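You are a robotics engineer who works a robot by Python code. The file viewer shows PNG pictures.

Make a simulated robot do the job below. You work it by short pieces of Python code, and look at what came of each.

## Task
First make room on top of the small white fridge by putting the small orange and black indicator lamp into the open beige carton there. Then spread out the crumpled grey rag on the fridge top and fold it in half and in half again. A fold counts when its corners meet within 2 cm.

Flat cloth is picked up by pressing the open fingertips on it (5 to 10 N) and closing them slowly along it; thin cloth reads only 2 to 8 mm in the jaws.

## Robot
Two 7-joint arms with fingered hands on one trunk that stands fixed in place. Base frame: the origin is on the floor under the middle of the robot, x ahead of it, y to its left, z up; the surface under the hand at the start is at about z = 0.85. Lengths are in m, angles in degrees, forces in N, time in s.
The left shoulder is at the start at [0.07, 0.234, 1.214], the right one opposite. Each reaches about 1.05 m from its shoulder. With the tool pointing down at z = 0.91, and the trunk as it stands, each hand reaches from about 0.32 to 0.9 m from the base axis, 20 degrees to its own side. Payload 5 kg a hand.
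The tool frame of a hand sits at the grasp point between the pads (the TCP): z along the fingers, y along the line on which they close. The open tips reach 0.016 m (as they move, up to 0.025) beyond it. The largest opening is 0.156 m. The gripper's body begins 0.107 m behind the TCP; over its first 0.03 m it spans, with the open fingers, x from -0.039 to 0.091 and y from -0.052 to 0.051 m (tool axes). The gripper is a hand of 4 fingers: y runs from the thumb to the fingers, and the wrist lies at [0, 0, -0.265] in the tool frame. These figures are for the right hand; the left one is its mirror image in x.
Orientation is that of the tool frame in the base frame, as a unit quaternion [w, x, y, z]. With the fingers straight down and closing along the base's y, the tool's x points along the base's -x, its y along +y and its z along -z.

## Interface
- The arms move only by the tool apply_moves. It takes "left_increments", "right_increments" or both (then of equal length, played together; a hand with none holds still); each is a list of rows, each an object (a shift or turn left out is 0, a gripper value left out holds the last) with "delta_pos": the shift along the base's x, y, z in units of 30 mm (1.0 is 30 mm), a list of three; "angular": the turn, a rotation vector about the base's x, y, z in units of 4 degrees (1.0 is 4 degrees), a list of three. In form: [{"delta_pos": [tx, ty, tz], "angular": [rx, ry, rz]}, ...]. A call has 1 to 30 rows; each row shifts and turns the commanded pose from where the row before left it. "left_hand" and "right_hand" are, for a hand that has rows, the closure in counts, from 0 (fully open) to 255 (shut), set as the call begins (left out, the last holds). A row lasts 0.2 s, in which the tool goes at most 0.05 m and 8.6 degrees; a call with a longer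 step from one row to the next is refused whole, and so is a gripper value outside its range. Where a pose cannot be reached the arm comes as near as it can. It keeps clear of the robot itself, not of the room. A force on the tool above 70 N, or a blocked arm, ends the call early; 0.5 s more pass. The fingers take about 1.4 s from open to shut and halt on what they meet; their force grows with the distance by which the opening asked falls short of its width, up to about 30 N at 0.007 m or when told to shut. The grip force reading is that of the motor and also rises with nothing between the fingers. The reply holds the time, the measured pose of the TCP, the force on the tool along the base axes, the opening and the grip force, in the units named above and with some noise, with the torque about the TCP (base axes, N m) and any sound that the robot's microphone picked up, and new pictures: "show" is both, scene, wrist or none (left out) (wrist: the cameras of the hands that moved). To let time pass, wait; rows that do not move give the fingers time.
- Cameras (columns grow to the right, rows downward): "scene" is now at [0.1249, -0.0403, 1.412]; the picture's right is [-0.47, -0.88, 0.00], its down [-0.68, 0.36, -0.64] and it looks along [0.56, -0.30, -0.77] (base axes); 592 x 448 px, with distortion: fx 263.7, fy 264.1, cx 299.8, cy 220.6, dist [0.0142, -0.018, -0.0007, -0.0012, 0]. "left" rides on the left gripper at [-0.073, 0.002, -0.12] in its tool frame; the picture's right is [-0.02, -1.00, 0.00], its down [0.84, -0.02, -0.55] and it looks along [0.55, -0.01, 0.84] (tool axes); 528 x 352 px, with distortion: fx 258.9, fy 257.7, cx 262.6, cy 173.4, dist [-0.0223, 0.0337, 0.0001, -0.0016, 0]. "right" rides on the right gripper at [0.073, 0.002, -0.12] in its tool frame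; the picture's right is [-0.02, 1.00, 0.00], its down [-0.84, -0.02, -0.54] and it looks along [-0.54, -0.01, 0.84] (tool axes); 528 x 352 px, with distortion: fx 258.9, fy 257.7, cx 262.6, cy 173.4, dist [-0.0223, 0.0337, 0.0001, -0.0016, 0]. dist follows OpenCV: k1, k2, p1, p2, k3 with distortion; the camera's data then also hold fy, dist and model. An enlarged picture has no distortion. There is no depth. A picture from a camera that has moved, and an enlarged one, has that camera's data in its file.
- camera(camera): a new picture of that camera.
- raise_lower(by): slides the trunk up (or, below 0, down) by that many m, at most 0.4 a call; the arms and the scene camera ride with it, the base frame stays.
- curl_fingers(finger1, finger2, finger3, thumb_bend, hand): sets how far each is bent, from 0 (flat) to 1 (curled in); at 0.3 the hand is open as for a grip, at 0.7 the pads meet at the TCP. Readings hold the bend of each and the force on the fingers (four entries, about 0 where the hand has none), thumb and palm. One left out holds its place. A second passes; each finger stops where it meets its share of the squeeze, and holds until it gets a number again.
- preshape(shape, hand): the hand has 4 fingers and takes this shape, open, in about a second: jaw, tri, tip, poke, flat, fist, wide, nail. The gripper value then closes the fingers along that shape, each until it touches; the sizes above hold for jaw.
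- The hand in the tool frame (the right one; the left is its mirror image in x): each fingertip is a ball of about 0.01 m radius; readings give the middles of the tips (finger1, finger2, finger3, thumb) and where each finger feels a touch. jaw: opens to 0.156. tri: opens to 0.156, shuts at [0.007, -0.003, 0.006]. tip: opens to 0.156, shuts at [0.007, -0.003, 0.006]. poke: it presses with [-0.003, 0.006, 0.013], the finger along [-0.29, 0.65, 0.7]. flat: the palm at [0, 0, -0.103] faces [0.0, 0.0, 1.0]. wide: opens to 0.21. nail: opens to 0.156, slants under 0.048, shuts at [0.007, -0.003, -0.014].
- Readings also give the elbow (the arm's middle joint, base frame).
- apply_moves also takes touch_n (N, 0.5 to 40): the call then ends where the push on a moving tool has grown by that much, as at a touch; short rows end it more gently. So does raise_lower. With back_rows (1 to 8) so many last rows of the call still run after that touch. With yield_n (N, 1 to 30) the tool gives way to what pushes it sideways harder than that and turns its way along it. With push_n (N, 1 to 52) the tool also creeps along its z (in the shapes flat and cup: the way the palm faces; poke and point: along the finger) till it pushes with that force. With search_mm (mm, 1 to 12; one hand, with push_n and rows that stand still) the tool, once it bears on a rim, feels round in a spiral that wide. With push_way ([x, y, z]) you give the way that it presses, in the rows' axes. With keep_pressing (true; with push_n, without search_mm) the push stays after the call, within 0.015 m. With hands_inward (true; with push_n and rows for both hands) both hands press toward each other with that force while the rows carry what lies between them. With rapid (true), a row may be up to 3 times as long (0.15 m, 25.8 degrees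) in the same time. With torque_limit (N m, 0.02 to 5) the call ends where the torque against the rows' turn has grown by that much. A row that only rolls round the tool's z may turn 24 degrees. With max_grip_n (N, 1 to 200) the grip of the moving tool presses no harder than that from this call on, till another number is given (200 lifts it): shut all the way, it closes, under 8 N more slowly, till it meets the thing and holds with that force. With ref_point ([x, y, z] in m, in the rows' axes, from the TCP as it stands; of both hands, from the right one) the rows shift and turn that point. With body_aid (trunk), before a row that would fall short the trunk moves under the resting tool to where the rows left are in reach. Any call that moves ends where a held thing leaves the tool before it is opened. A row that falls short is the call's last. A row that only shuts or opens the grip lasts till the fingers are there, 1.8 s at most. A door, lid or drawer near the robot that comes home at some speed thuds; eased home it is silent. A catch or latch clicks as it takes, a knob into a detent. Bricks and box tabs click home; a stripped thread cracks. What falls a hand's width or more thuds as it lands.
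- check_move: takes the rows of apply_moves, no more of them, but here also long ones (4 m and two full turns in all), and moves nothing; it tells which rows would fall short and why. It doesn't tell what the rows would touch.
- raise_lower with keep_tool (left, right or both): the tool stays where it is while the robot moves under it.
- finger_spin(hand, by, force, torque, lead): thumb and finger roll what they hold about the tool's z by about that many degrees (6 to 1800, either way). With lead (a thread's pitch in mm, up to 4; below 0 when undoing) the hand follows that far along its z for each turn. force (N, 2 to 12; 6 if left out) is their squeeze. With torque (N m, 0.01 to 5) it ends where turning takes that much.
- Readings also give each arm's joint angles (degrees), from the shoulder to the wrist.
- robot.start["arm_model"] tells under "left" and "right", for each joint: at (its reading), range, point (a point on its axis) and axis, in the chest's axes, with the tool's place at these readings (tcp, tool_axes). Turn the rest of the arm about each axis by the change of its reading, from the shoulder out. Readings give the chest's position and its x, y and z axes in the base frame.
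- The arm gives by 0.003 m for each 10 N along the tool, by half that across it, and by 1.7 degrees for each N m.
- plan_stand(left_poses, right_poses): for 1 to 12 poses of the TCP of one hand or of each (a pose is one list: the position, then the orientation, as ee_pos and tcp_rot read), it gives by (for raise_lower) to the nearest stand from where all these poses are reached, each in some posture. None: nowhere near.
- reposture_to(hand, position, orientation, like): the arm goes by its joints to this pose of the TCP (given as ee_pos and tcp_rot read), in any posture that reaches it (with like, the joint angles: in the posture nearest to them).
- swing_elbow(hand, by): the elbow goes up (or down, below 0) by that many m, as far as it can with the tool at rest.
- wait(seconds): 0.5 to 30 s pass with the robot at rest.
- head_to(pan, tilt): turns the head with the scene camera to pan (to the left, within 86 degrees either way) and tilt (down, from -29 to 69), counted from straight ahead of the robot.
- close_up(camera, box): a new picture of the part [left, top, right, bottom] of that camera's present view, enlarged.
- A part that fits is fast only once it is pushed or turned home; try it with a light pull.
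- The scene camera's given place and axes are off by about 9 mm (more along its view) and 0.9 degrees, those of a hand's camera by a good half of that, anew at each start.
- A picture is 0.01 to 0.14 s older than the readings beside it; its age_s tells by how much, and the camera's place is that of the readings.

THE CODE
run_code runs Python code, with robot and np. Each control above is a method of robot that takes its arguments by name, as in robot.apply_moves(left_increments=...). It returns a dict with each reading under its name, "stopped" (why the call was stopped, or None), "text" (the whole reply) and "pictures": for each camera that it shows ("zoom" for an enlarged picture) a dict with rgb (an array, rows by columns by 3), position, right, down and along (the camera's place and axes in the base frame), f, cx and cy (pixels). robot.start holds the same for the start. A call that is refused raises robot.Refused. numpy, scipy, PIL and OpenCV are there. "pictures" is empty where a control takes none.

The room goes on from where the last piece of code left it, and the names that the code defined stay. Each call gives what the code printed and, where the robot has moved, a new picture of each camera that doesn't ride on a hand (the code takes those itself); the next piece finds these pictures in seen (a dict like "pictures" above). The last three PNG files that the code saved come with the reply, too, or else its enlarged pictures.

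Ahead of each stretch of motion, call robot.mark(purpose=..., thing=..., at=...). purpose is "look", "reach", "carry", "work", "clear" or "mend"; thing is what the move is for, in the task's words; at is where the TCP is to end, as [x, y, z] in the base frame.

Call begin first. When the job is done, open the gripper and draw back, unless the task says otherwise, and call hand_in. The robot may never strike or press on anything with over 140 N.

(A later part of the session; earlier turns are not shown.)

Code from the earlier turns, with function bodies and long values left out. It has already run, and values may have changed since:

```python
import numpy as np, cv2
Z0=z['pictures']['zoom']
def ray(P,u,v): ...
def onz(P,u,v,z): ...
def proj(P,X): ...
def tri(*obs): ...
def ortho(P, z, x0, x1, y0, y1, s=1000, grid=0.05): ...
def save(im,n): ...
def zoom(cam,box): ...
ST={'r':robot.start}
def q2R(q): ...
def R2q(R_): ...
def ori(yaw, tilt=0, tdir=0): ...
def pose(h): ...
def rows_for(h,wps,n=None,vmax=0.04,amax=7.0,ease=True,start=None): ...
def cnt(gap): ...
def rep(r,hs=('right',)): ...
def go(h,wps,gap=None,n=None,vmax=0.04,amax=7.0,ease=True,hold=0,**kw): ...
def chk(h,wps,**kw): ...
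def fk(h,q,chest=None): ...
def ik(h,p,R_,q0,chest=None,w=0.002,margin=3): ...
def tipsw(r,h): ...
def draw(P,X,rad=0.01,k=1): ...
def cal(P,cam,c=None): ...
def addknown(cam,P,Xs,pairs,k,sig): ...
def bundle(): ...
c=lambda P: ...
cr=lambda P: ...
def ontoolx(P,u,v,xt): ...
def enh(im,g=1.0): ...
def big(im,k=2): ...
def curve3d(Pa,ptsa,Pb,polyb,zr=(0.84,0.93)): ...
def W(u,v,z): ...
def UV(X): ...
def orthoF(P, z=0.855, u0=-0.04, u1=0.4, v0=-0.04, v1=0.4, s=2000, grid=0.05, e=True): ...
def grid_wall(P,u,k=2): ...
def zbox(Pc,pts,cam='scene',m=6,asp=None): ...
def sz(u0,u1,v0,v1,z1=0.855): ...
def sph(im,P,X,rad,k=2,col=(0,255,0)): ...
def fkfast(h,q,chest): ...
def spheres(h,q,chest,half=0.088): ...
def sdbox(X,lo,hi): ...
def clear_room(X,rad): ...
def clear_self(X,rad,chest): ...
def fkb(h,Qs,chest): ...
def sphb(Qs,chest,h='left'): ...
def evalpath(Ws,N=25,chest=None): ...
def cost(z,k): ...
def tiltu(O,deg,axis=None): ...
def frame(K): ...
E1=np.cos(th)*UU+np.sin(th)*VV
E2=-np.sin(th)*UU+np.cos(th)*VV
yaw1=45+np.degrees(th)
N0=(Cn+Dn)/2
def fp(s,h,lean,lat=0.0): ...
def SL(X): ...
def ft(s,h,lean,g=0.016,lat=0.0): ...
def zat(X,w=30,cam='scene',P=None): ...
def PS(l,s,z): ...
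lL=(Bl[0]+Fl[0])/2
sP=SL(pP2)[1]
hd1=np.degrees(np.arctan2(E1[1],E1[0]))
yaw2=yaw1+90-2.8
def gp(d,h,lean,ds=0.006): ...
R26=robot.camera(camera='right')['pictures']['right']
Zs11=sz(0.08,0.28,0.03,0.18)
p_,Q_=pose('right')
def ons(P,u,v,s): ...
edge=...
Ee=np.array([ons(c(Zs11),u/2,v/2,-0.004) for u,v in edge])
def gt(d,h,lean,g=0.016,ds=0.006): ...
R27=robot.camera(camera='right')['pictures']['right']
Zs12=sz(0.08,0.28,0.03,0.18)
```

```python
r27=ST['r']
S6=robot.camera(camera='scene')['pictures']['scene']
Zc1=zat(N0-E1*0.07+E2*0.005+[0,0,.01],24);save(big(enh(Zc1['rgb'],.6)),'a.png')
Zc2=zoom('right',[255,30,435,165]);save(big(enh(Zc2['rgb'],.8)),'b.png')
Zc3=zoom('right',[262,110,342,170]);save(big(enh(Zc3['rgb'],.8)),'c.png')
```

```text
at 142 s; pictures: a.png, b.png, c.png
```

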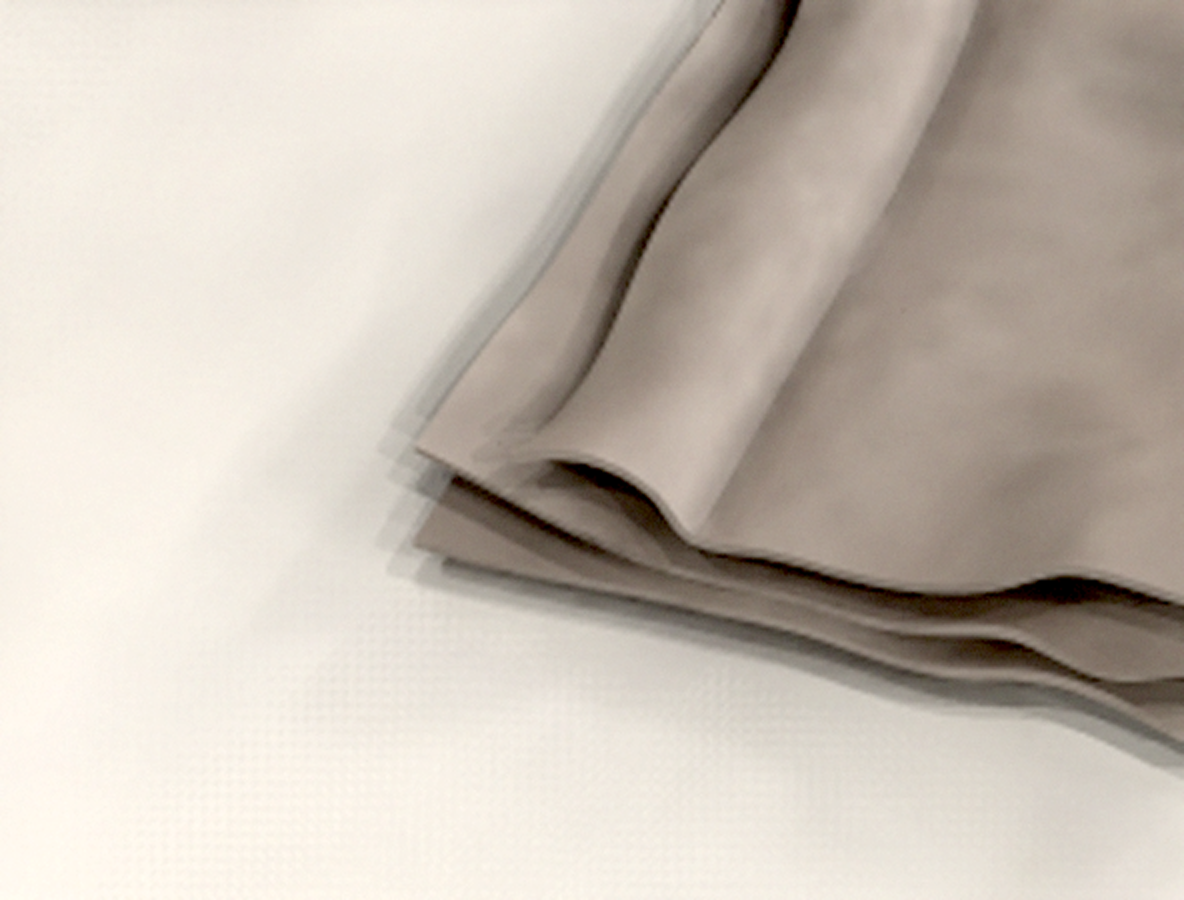

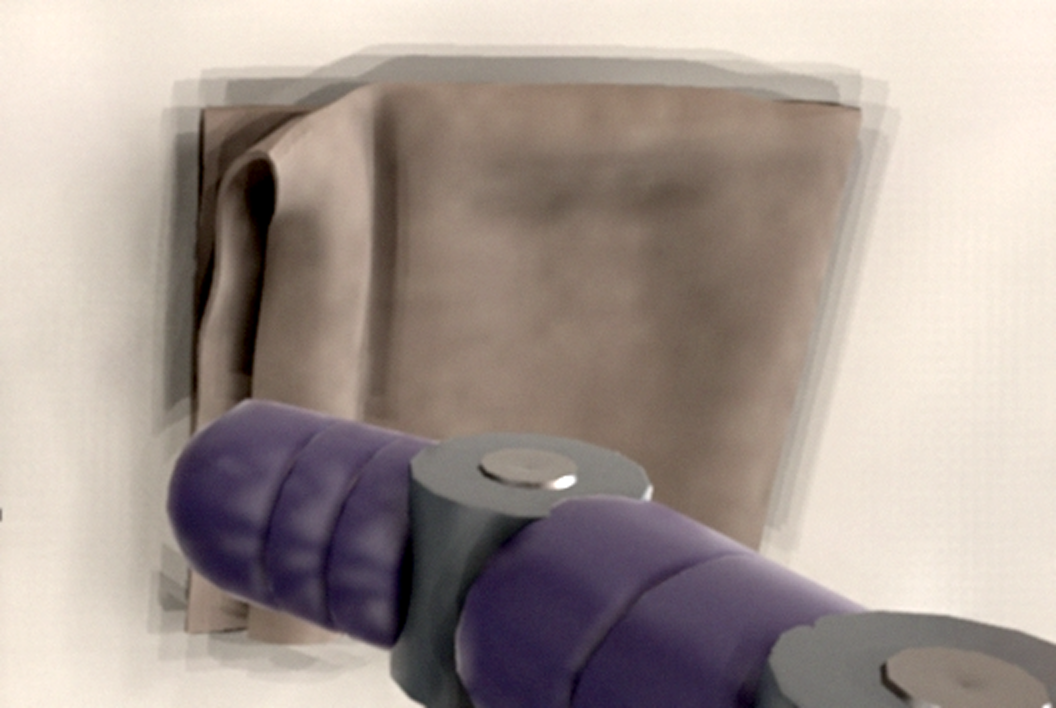

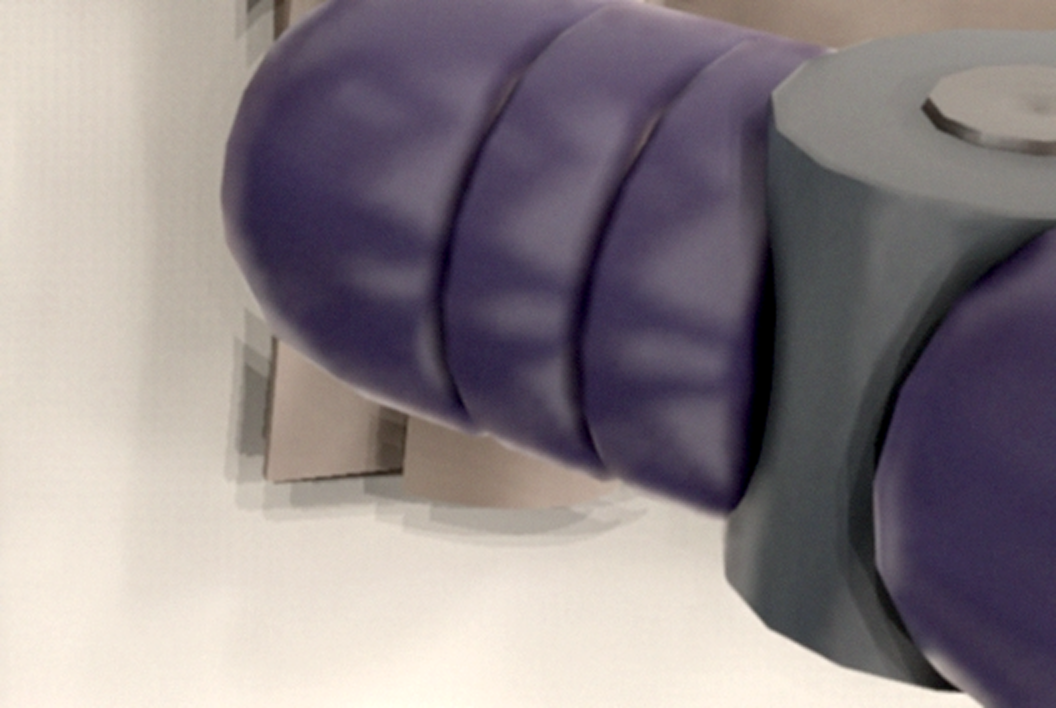

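```python
Kf={}
for n,a,b in [('A',(414,449),(272,480)),('D',(515,457),(404,497)),('B',(411,544),(265,476))]:
    X,e=tri((c(Zc1),a[0]/2,a[1]/2),(cr(Zc3),b[0]/2,b[1]/2));Kf[n]=SL(X);print(n,Kf[n],e)
Kf['C']=Kf['B']+[-0.001,0.011,-0.002]
import itertools
for a,b in itertools.combinations('ABCD',2): print(a,b,round(np.linalg.norm((Kf[a]-Kf[b])[:2]),4),round(np.linalg.norm(Kf[a]-Kf[b]),4))
X,e=tri((c(Zs12),462/2,144/2),(cr(Zc2),266/2,148/2));print('far top',SL(X),e,'far bottom',SL(onz(cr(Zc2),202/2,108/2,0.855)))
X,e=tri((c(Zs12),822/2,285/2),(cr(Zc2),861/2,110/2));print('fold2 far',SL(X),e)
```

```text
A [-0.0884  0.0007  0.0105] [0.0006, 0.0006]
D [-0.0776  0.0003  0.0133] [0.0, 0.0]
B [-0.0882 -0.0037  0.0011] [0.0002, 0.0002]
A B 0.0044 0.0103
A C 0.0066 0.0131
A D 0.0108 0.0111
B C 0.011 0.0112
B D 0.0113 0.0166
C D 0.0135 0.0196
far top [-0.0761  0.0826  0.0237] [0.0003, 0.0003] far bottom [-0.0833  0.0858  0.005 ]
fold2 far [0.0118 0.0793 0.0089] [0.001, 0.001]
at 142 s; pictures: none, as the robot has not moved
```

```python
def gs(l,h,lean=-12,s=0.037):
    O=ori(yaw2,lean,hd1-2.8);return (N0+E1*l+E2*s+[0,0,h]-O.apply([0,0.018,0.006]),O)
robot.mark(purpose='work',thing='grey rag',at=list(map(float,gs(-0.07,0.0195)[0])))
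r=go('right',[gs(-0.056,0.05),gs(-0.052,0.028),gs(-0.056,0.0205),gs(-0.066,0.0195)],vmax=0.015,hold=2)
print([SL(t).round(4) for t in tipsw(r,'right')])
Zs13=sz(0.08,0.28,0.03,0.18);save(big(enh(Zs13['rgb'],.8)),'a.png')
Zc4=zat(N0-E1*0.07+E2*0.005+[0,0,.01],24);save(big(enh(Zc4['rgb'],.6)),'b.png')
R28=robot.camera(camera='right')['pictures']['right'];save(big(enh(R28['rgb'],.8)),'c.png')
```

```text
t 143.7 stopped None
right pos [0.6883, -0.1268, 0.8774] rot [-0.098, 0.932, -0.348, 0.034] F [-0.3, -0.3, 0.2] gap 0.0169 grip 0.1
  ff [0.0, 0.1, 0.0, 0.0, 0.0, 0.0] tips [[0.0221, 0.0171, 0.0057], [-0.022, 0.0178, 0.0063], [-0.0222, -0.0187, 0.0065], [0.0222, -0.0181, 0.0051]] 
  q [80.9, 44.1, -88.0, 81.7, -93.3, 73.2, -11.6] elbow [0.3424, -0.4546, 1.1783]
[array([-0.0662,  0.0594,  0.0182]), array([-0.0677,  0.0153,  0.0177]), array([-0.1035,  0.0168,  0.025 ]), array([-0.1005,  0.0612,  0.026 ])]
at 144 s; pictures: scene, a.png, b.png, c.png
```

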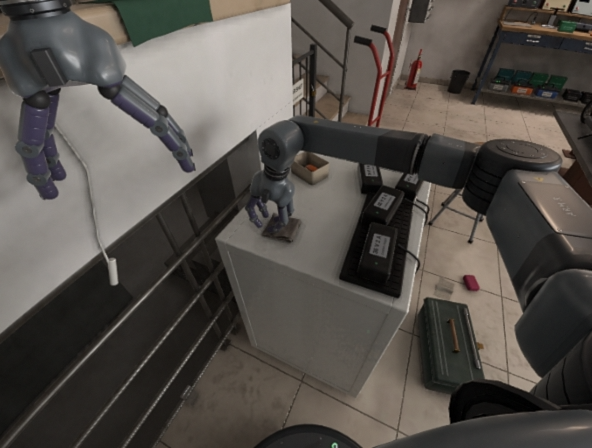

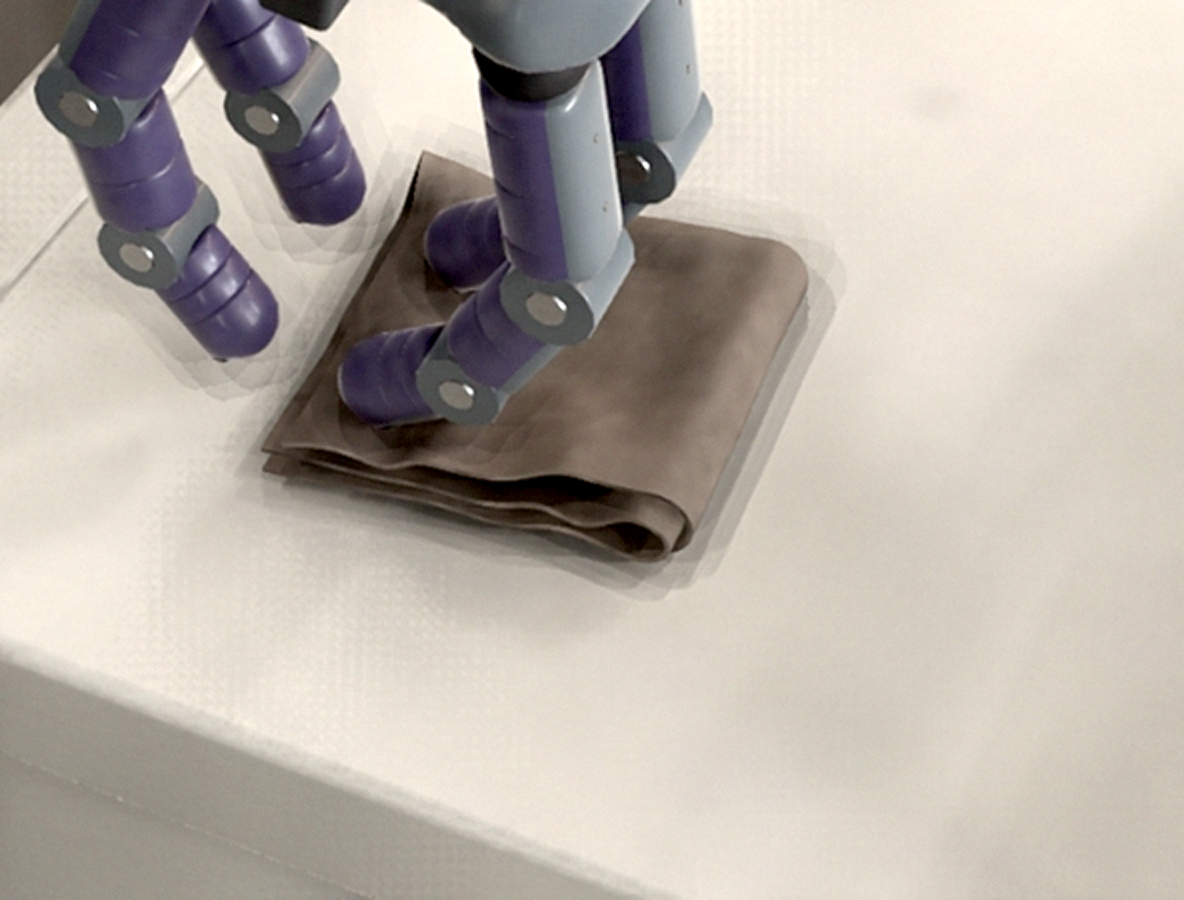

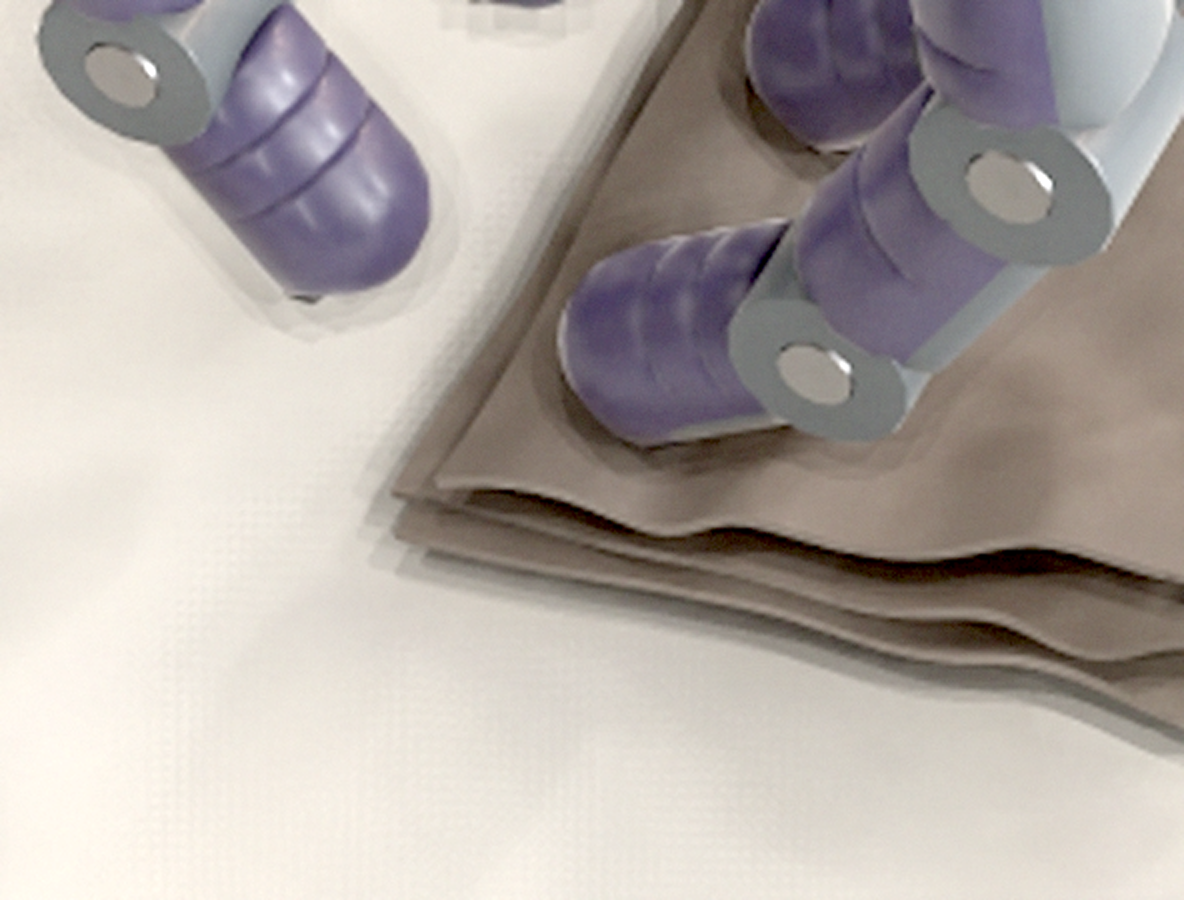

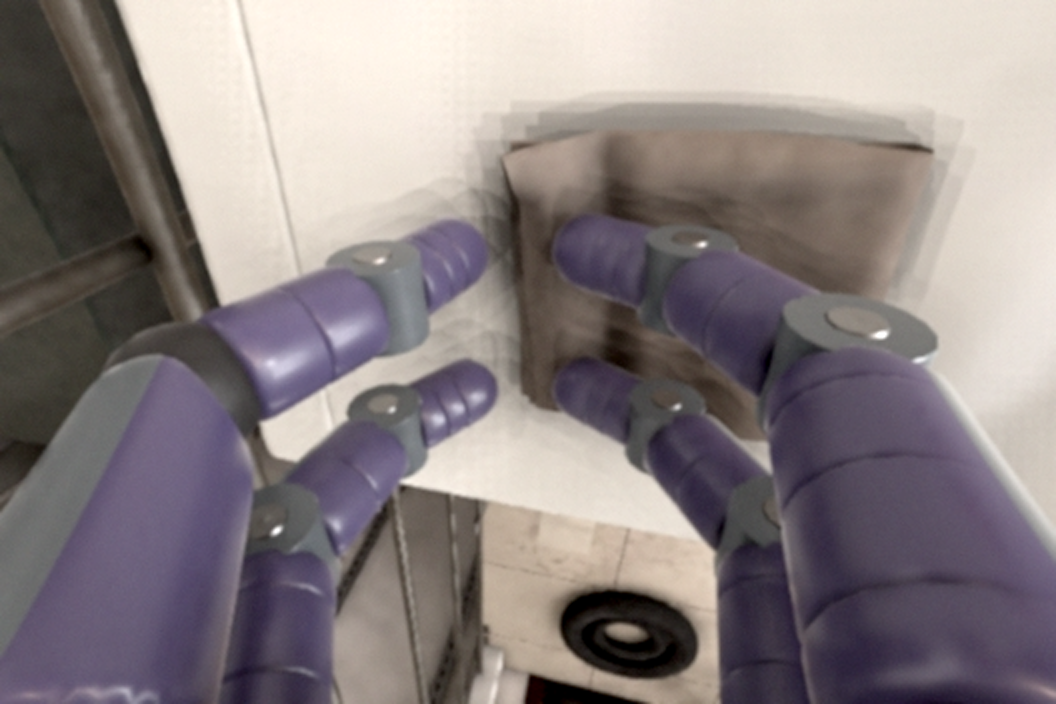

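```python
r=go('right',[gs(-0.075,0.0205),gs(-0.079,0.028),gs(-0.079,0.06,-8)],vmax=0.008,ease=False)
end=W(0.24,0.14,1.06)
robot.mark(purpose='clear',thing='grey rag',at=list(map(float,end)))
r=go('right',[(W(0.15,0.11,0.98),ori(yaw2)),(end,ori(yaw2))],gap=0.156,vmax=0.03,hold=2)
Zs14=sz(0.08,0.28,0.03,0.18);save(big(enh(Zs14['rgb'],.8)),'a.png')
S6=robot.camera(camera='scene')['pictures']['scene']
Zc5=zat(N0-E1*0.07+E2*0.005+[0,0,.01],24);save(big(enh(Zc5['rgb'],.6)),'b.png')
R29=robot.camera(camera='right')['pictures']['right']
Zc6=zat(N0-E1*0.045+E2*0.04+[0,0,.01],150,'right',R29);save(big(enh(Zc6['rgb'],.8)),'c.png')
```

```text
t 145.3 stopped None
right pos [0.6983, -0.1153, 0.9192] rot [-0.067, 0.934, -0.35, 0.026] F [0.3, 0.7, -1.4] gap 0.0169 grip 0.0
  ff [0.1, 0.1, 0.0, 0.0, 0.0, 0.0] tips [[0.0221, 0.0171, 0.0057], [-0.022, 0.0178, 0.0063], [-0.0222, -0.0187, 0.0065], [0.0222, -0.0181, 0.0051]] 
  q [84.8, 39.6, -87.3, 77.7, -92.4, 80.3, -10.9] elbow [0.3608, -0.4308, 1.1936]
t 147.6 stopped None
right pos [0.6237, -0.2361, 1.0606] rot [0.0, 0.936, -0.351, 0.003] F [-0.1, 0.3, -0.3] gap 0.1546 grip 0.0
  ff [0.1, 0.0, 0.0, 0.0, 0.1, 0.1] tips [[0.0217, 0.088, 0.0059], [-0.0214, 0.0878, 0.0066], [-0.0213, -0.0882, 0.0059], [0.0218, -0.0873, 0.0064]] 
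  q [96.0, 54.4, -84.6, 88.4, -87.0, 100.3, -14.5] elbow [0.3021, -0.5008, 1.2477]
at 148 s; pictures: scene, a.png, b.png, c.png
```

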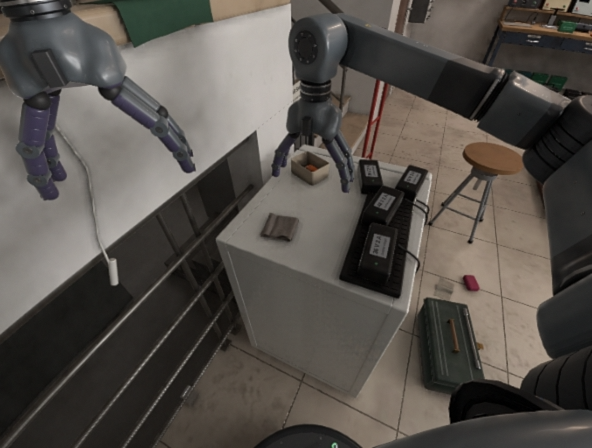

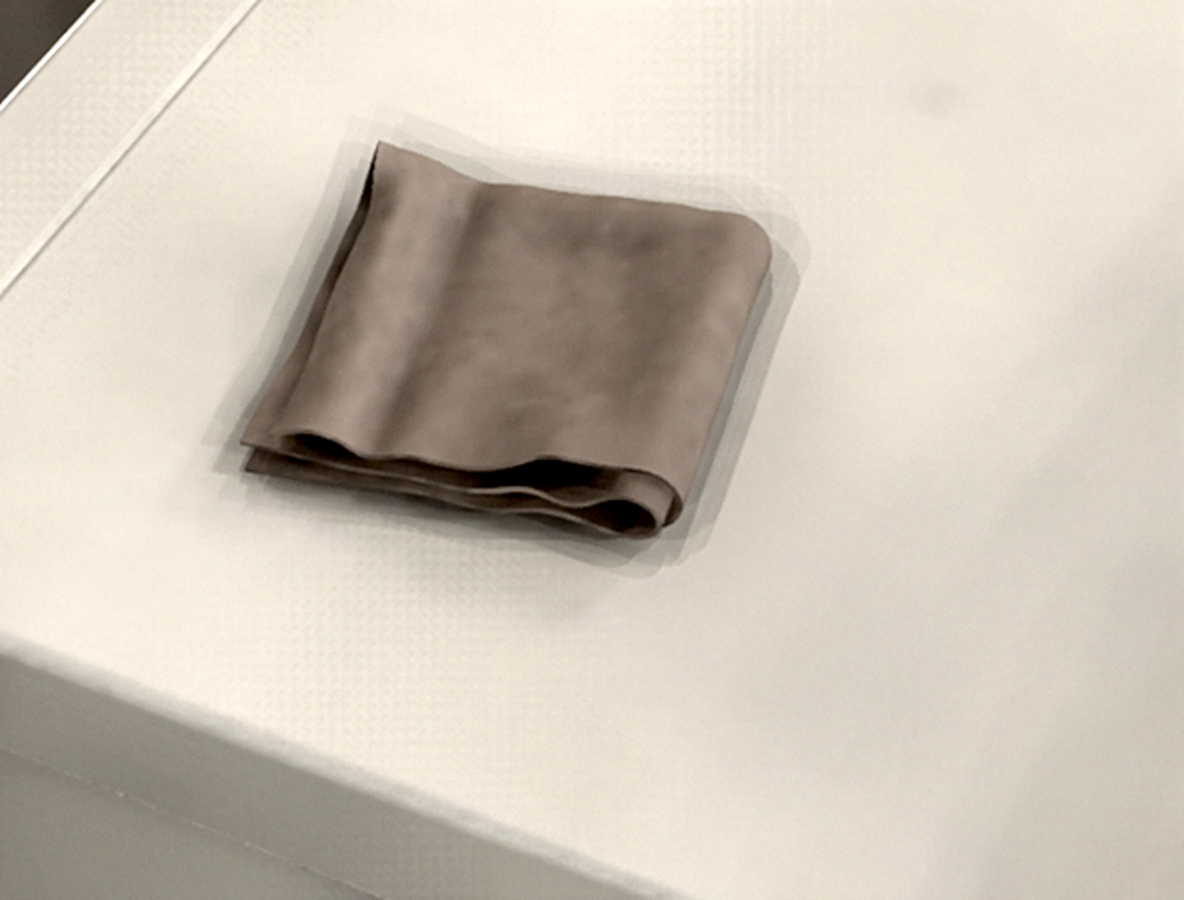

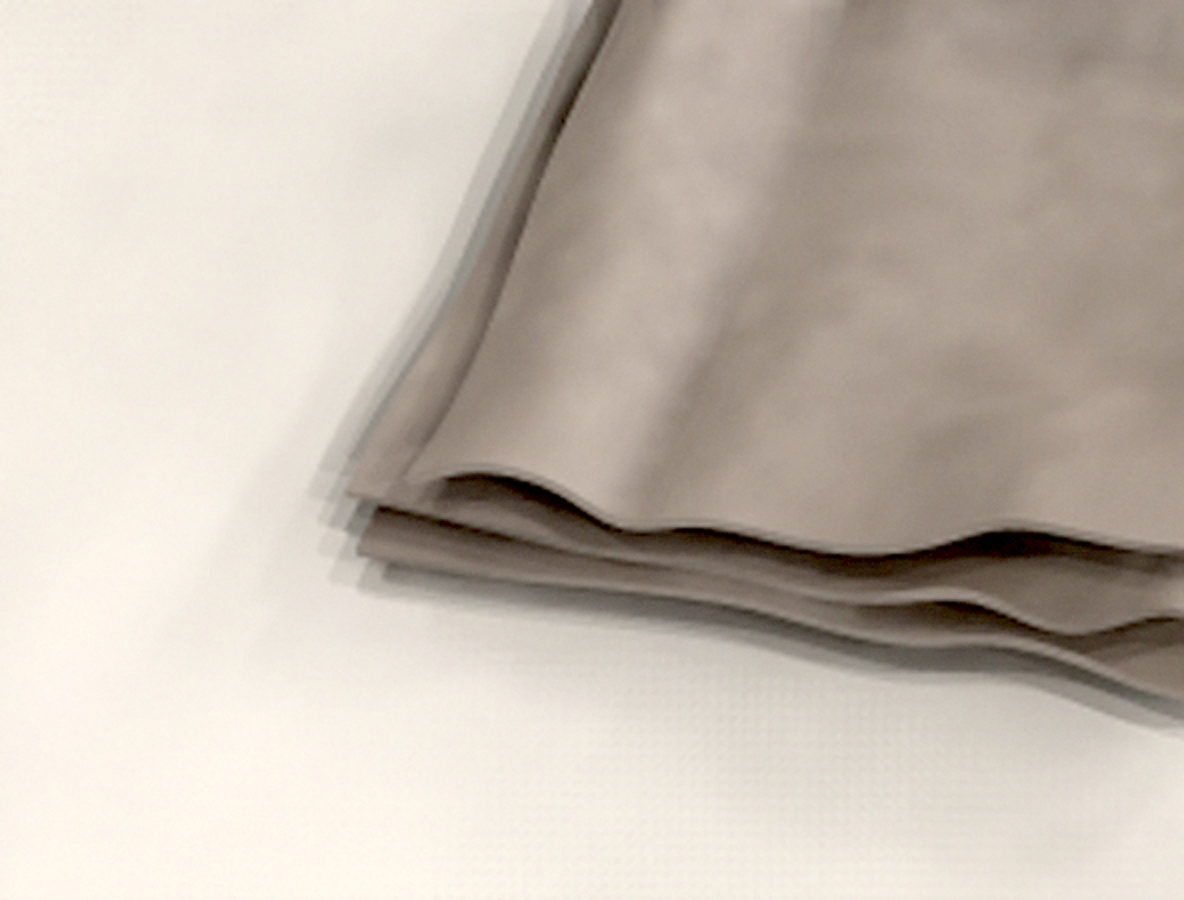

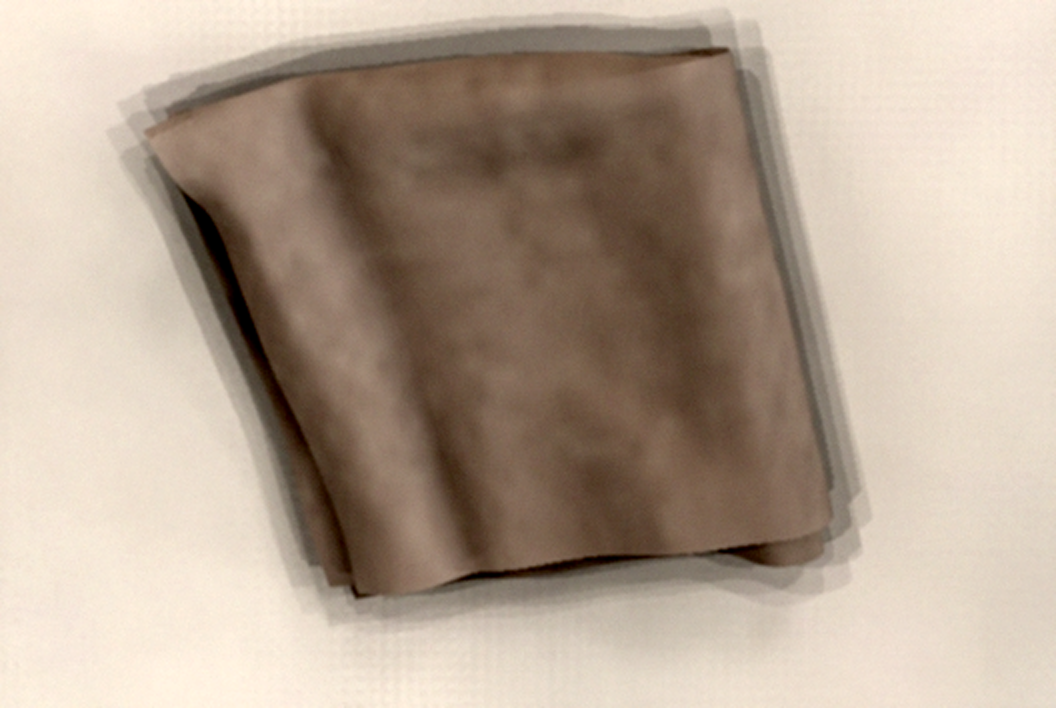

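```python
Kf={}
for n,a,b in [('A',(347,492),(329,586)),('D',(405,481),(358,593)),('B',(357,553),(356,598))]:
    X,e=tri((c(Zc5),a[0]/2,a[1]/2),(cr(Zc6),b[0]/2,b[1]/2));Kf[n]=SL(X);print(n,Kf[n],e)
Kf['C']=Kf['B']+[-0.001,0.010,-0.002]
for a,b in itertools.combinations('ABCD',2): print(a,b,round(np.linalg.norm((Kf[a]-Kf[b])[:2]),4),round(np.linalg.norm(Kf[a]-Kf[b]),4))
Zall=sz(0.0,0.54,0.0,0.56,0.92)
save(np.hstack([orthoF(c(Z0),0.913,-0.02,0.56,-0.05,0.6,s=1000,e=False),orthoF(c(Zall),0.913,-0.02,0.56,-0.05,0.6,s=1000,e=False)]),'a.png')
Zk=zat(np.array([0.8975,-0.3425,0.88]),60);save(Zk['rgb'],'b.png')
Zc7=zat(N0+E1*Kf['B'][0]+E2*(Kf['B'][1]+0.005)+[0,0,.005],50,'right',R29);save(big(enh(Zc7['rgb'],.6)),'c.png')
```

```text
A [-0.0952 -0.0024  0.0042] [0.0006, 0.0006]
D [-0.0883 -0.0026  0.0083] [0.0006, 0.0006]
B [-0.0924 -0.0068  0.0006] [0.0007, 0.0007]
A B 0.0052 0.0063
A C 0.0059 0.0082
A D 0.0069 0.008
B C 0.01 0.0102
B D 0.0059 0.0097
C D 0.0077 0.0124
at 148 s; pictures: a.png, b.png, c.png
```

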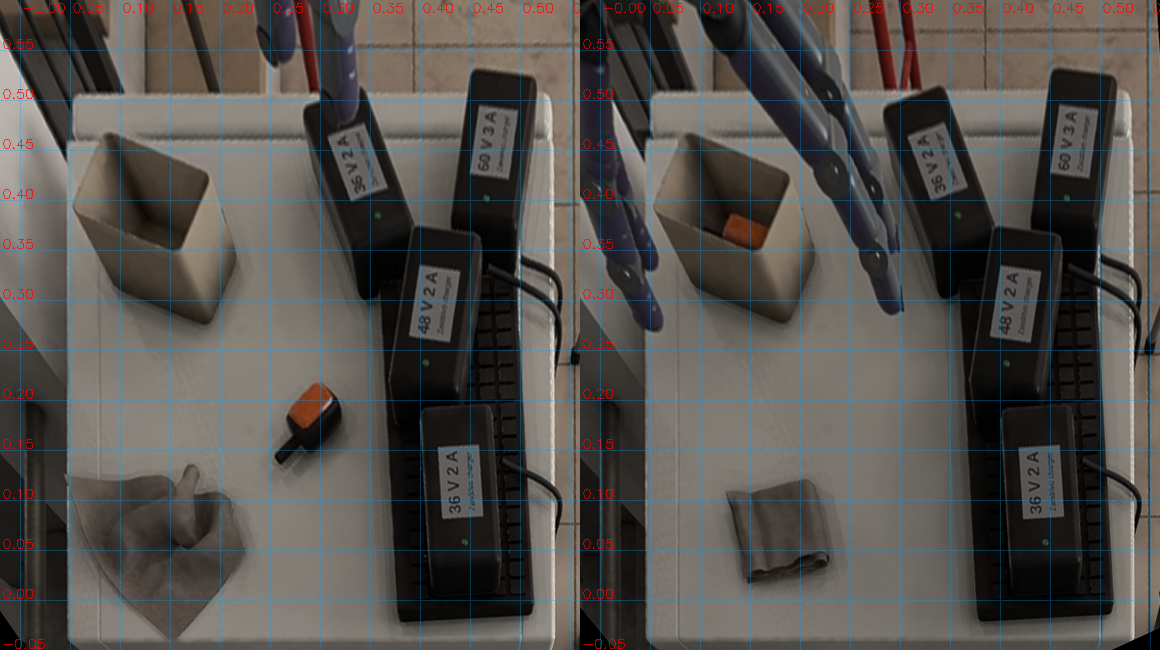

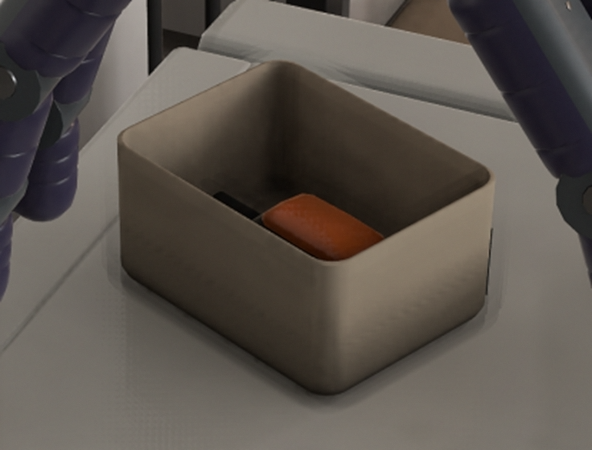

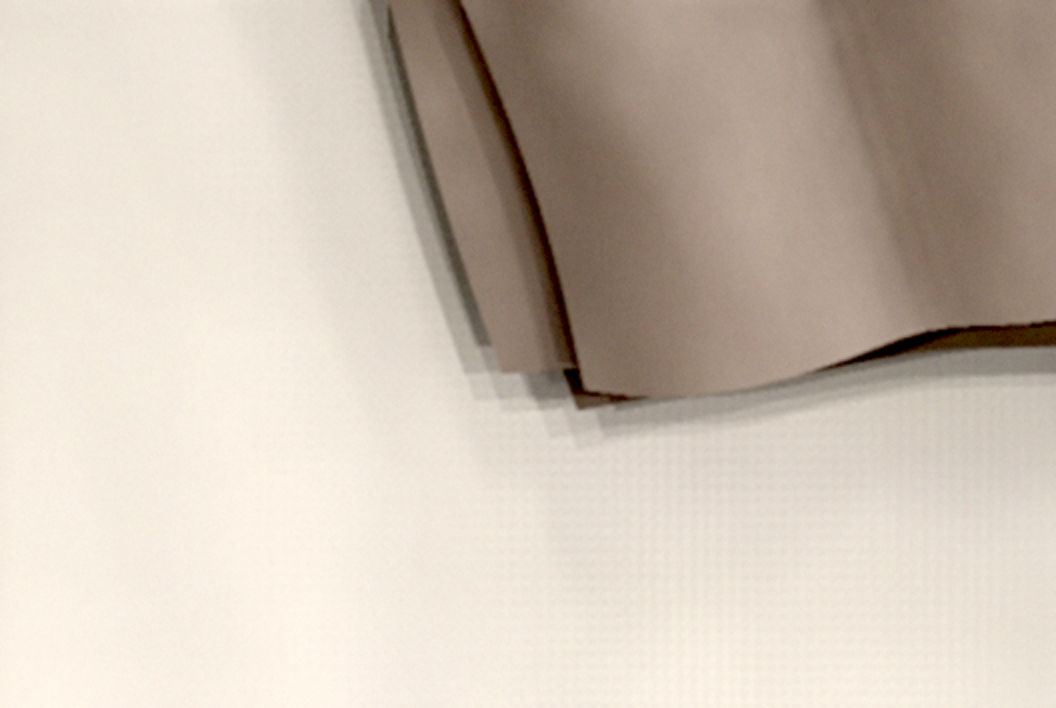

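Request:
hand_in()

```text
Handed in.
```

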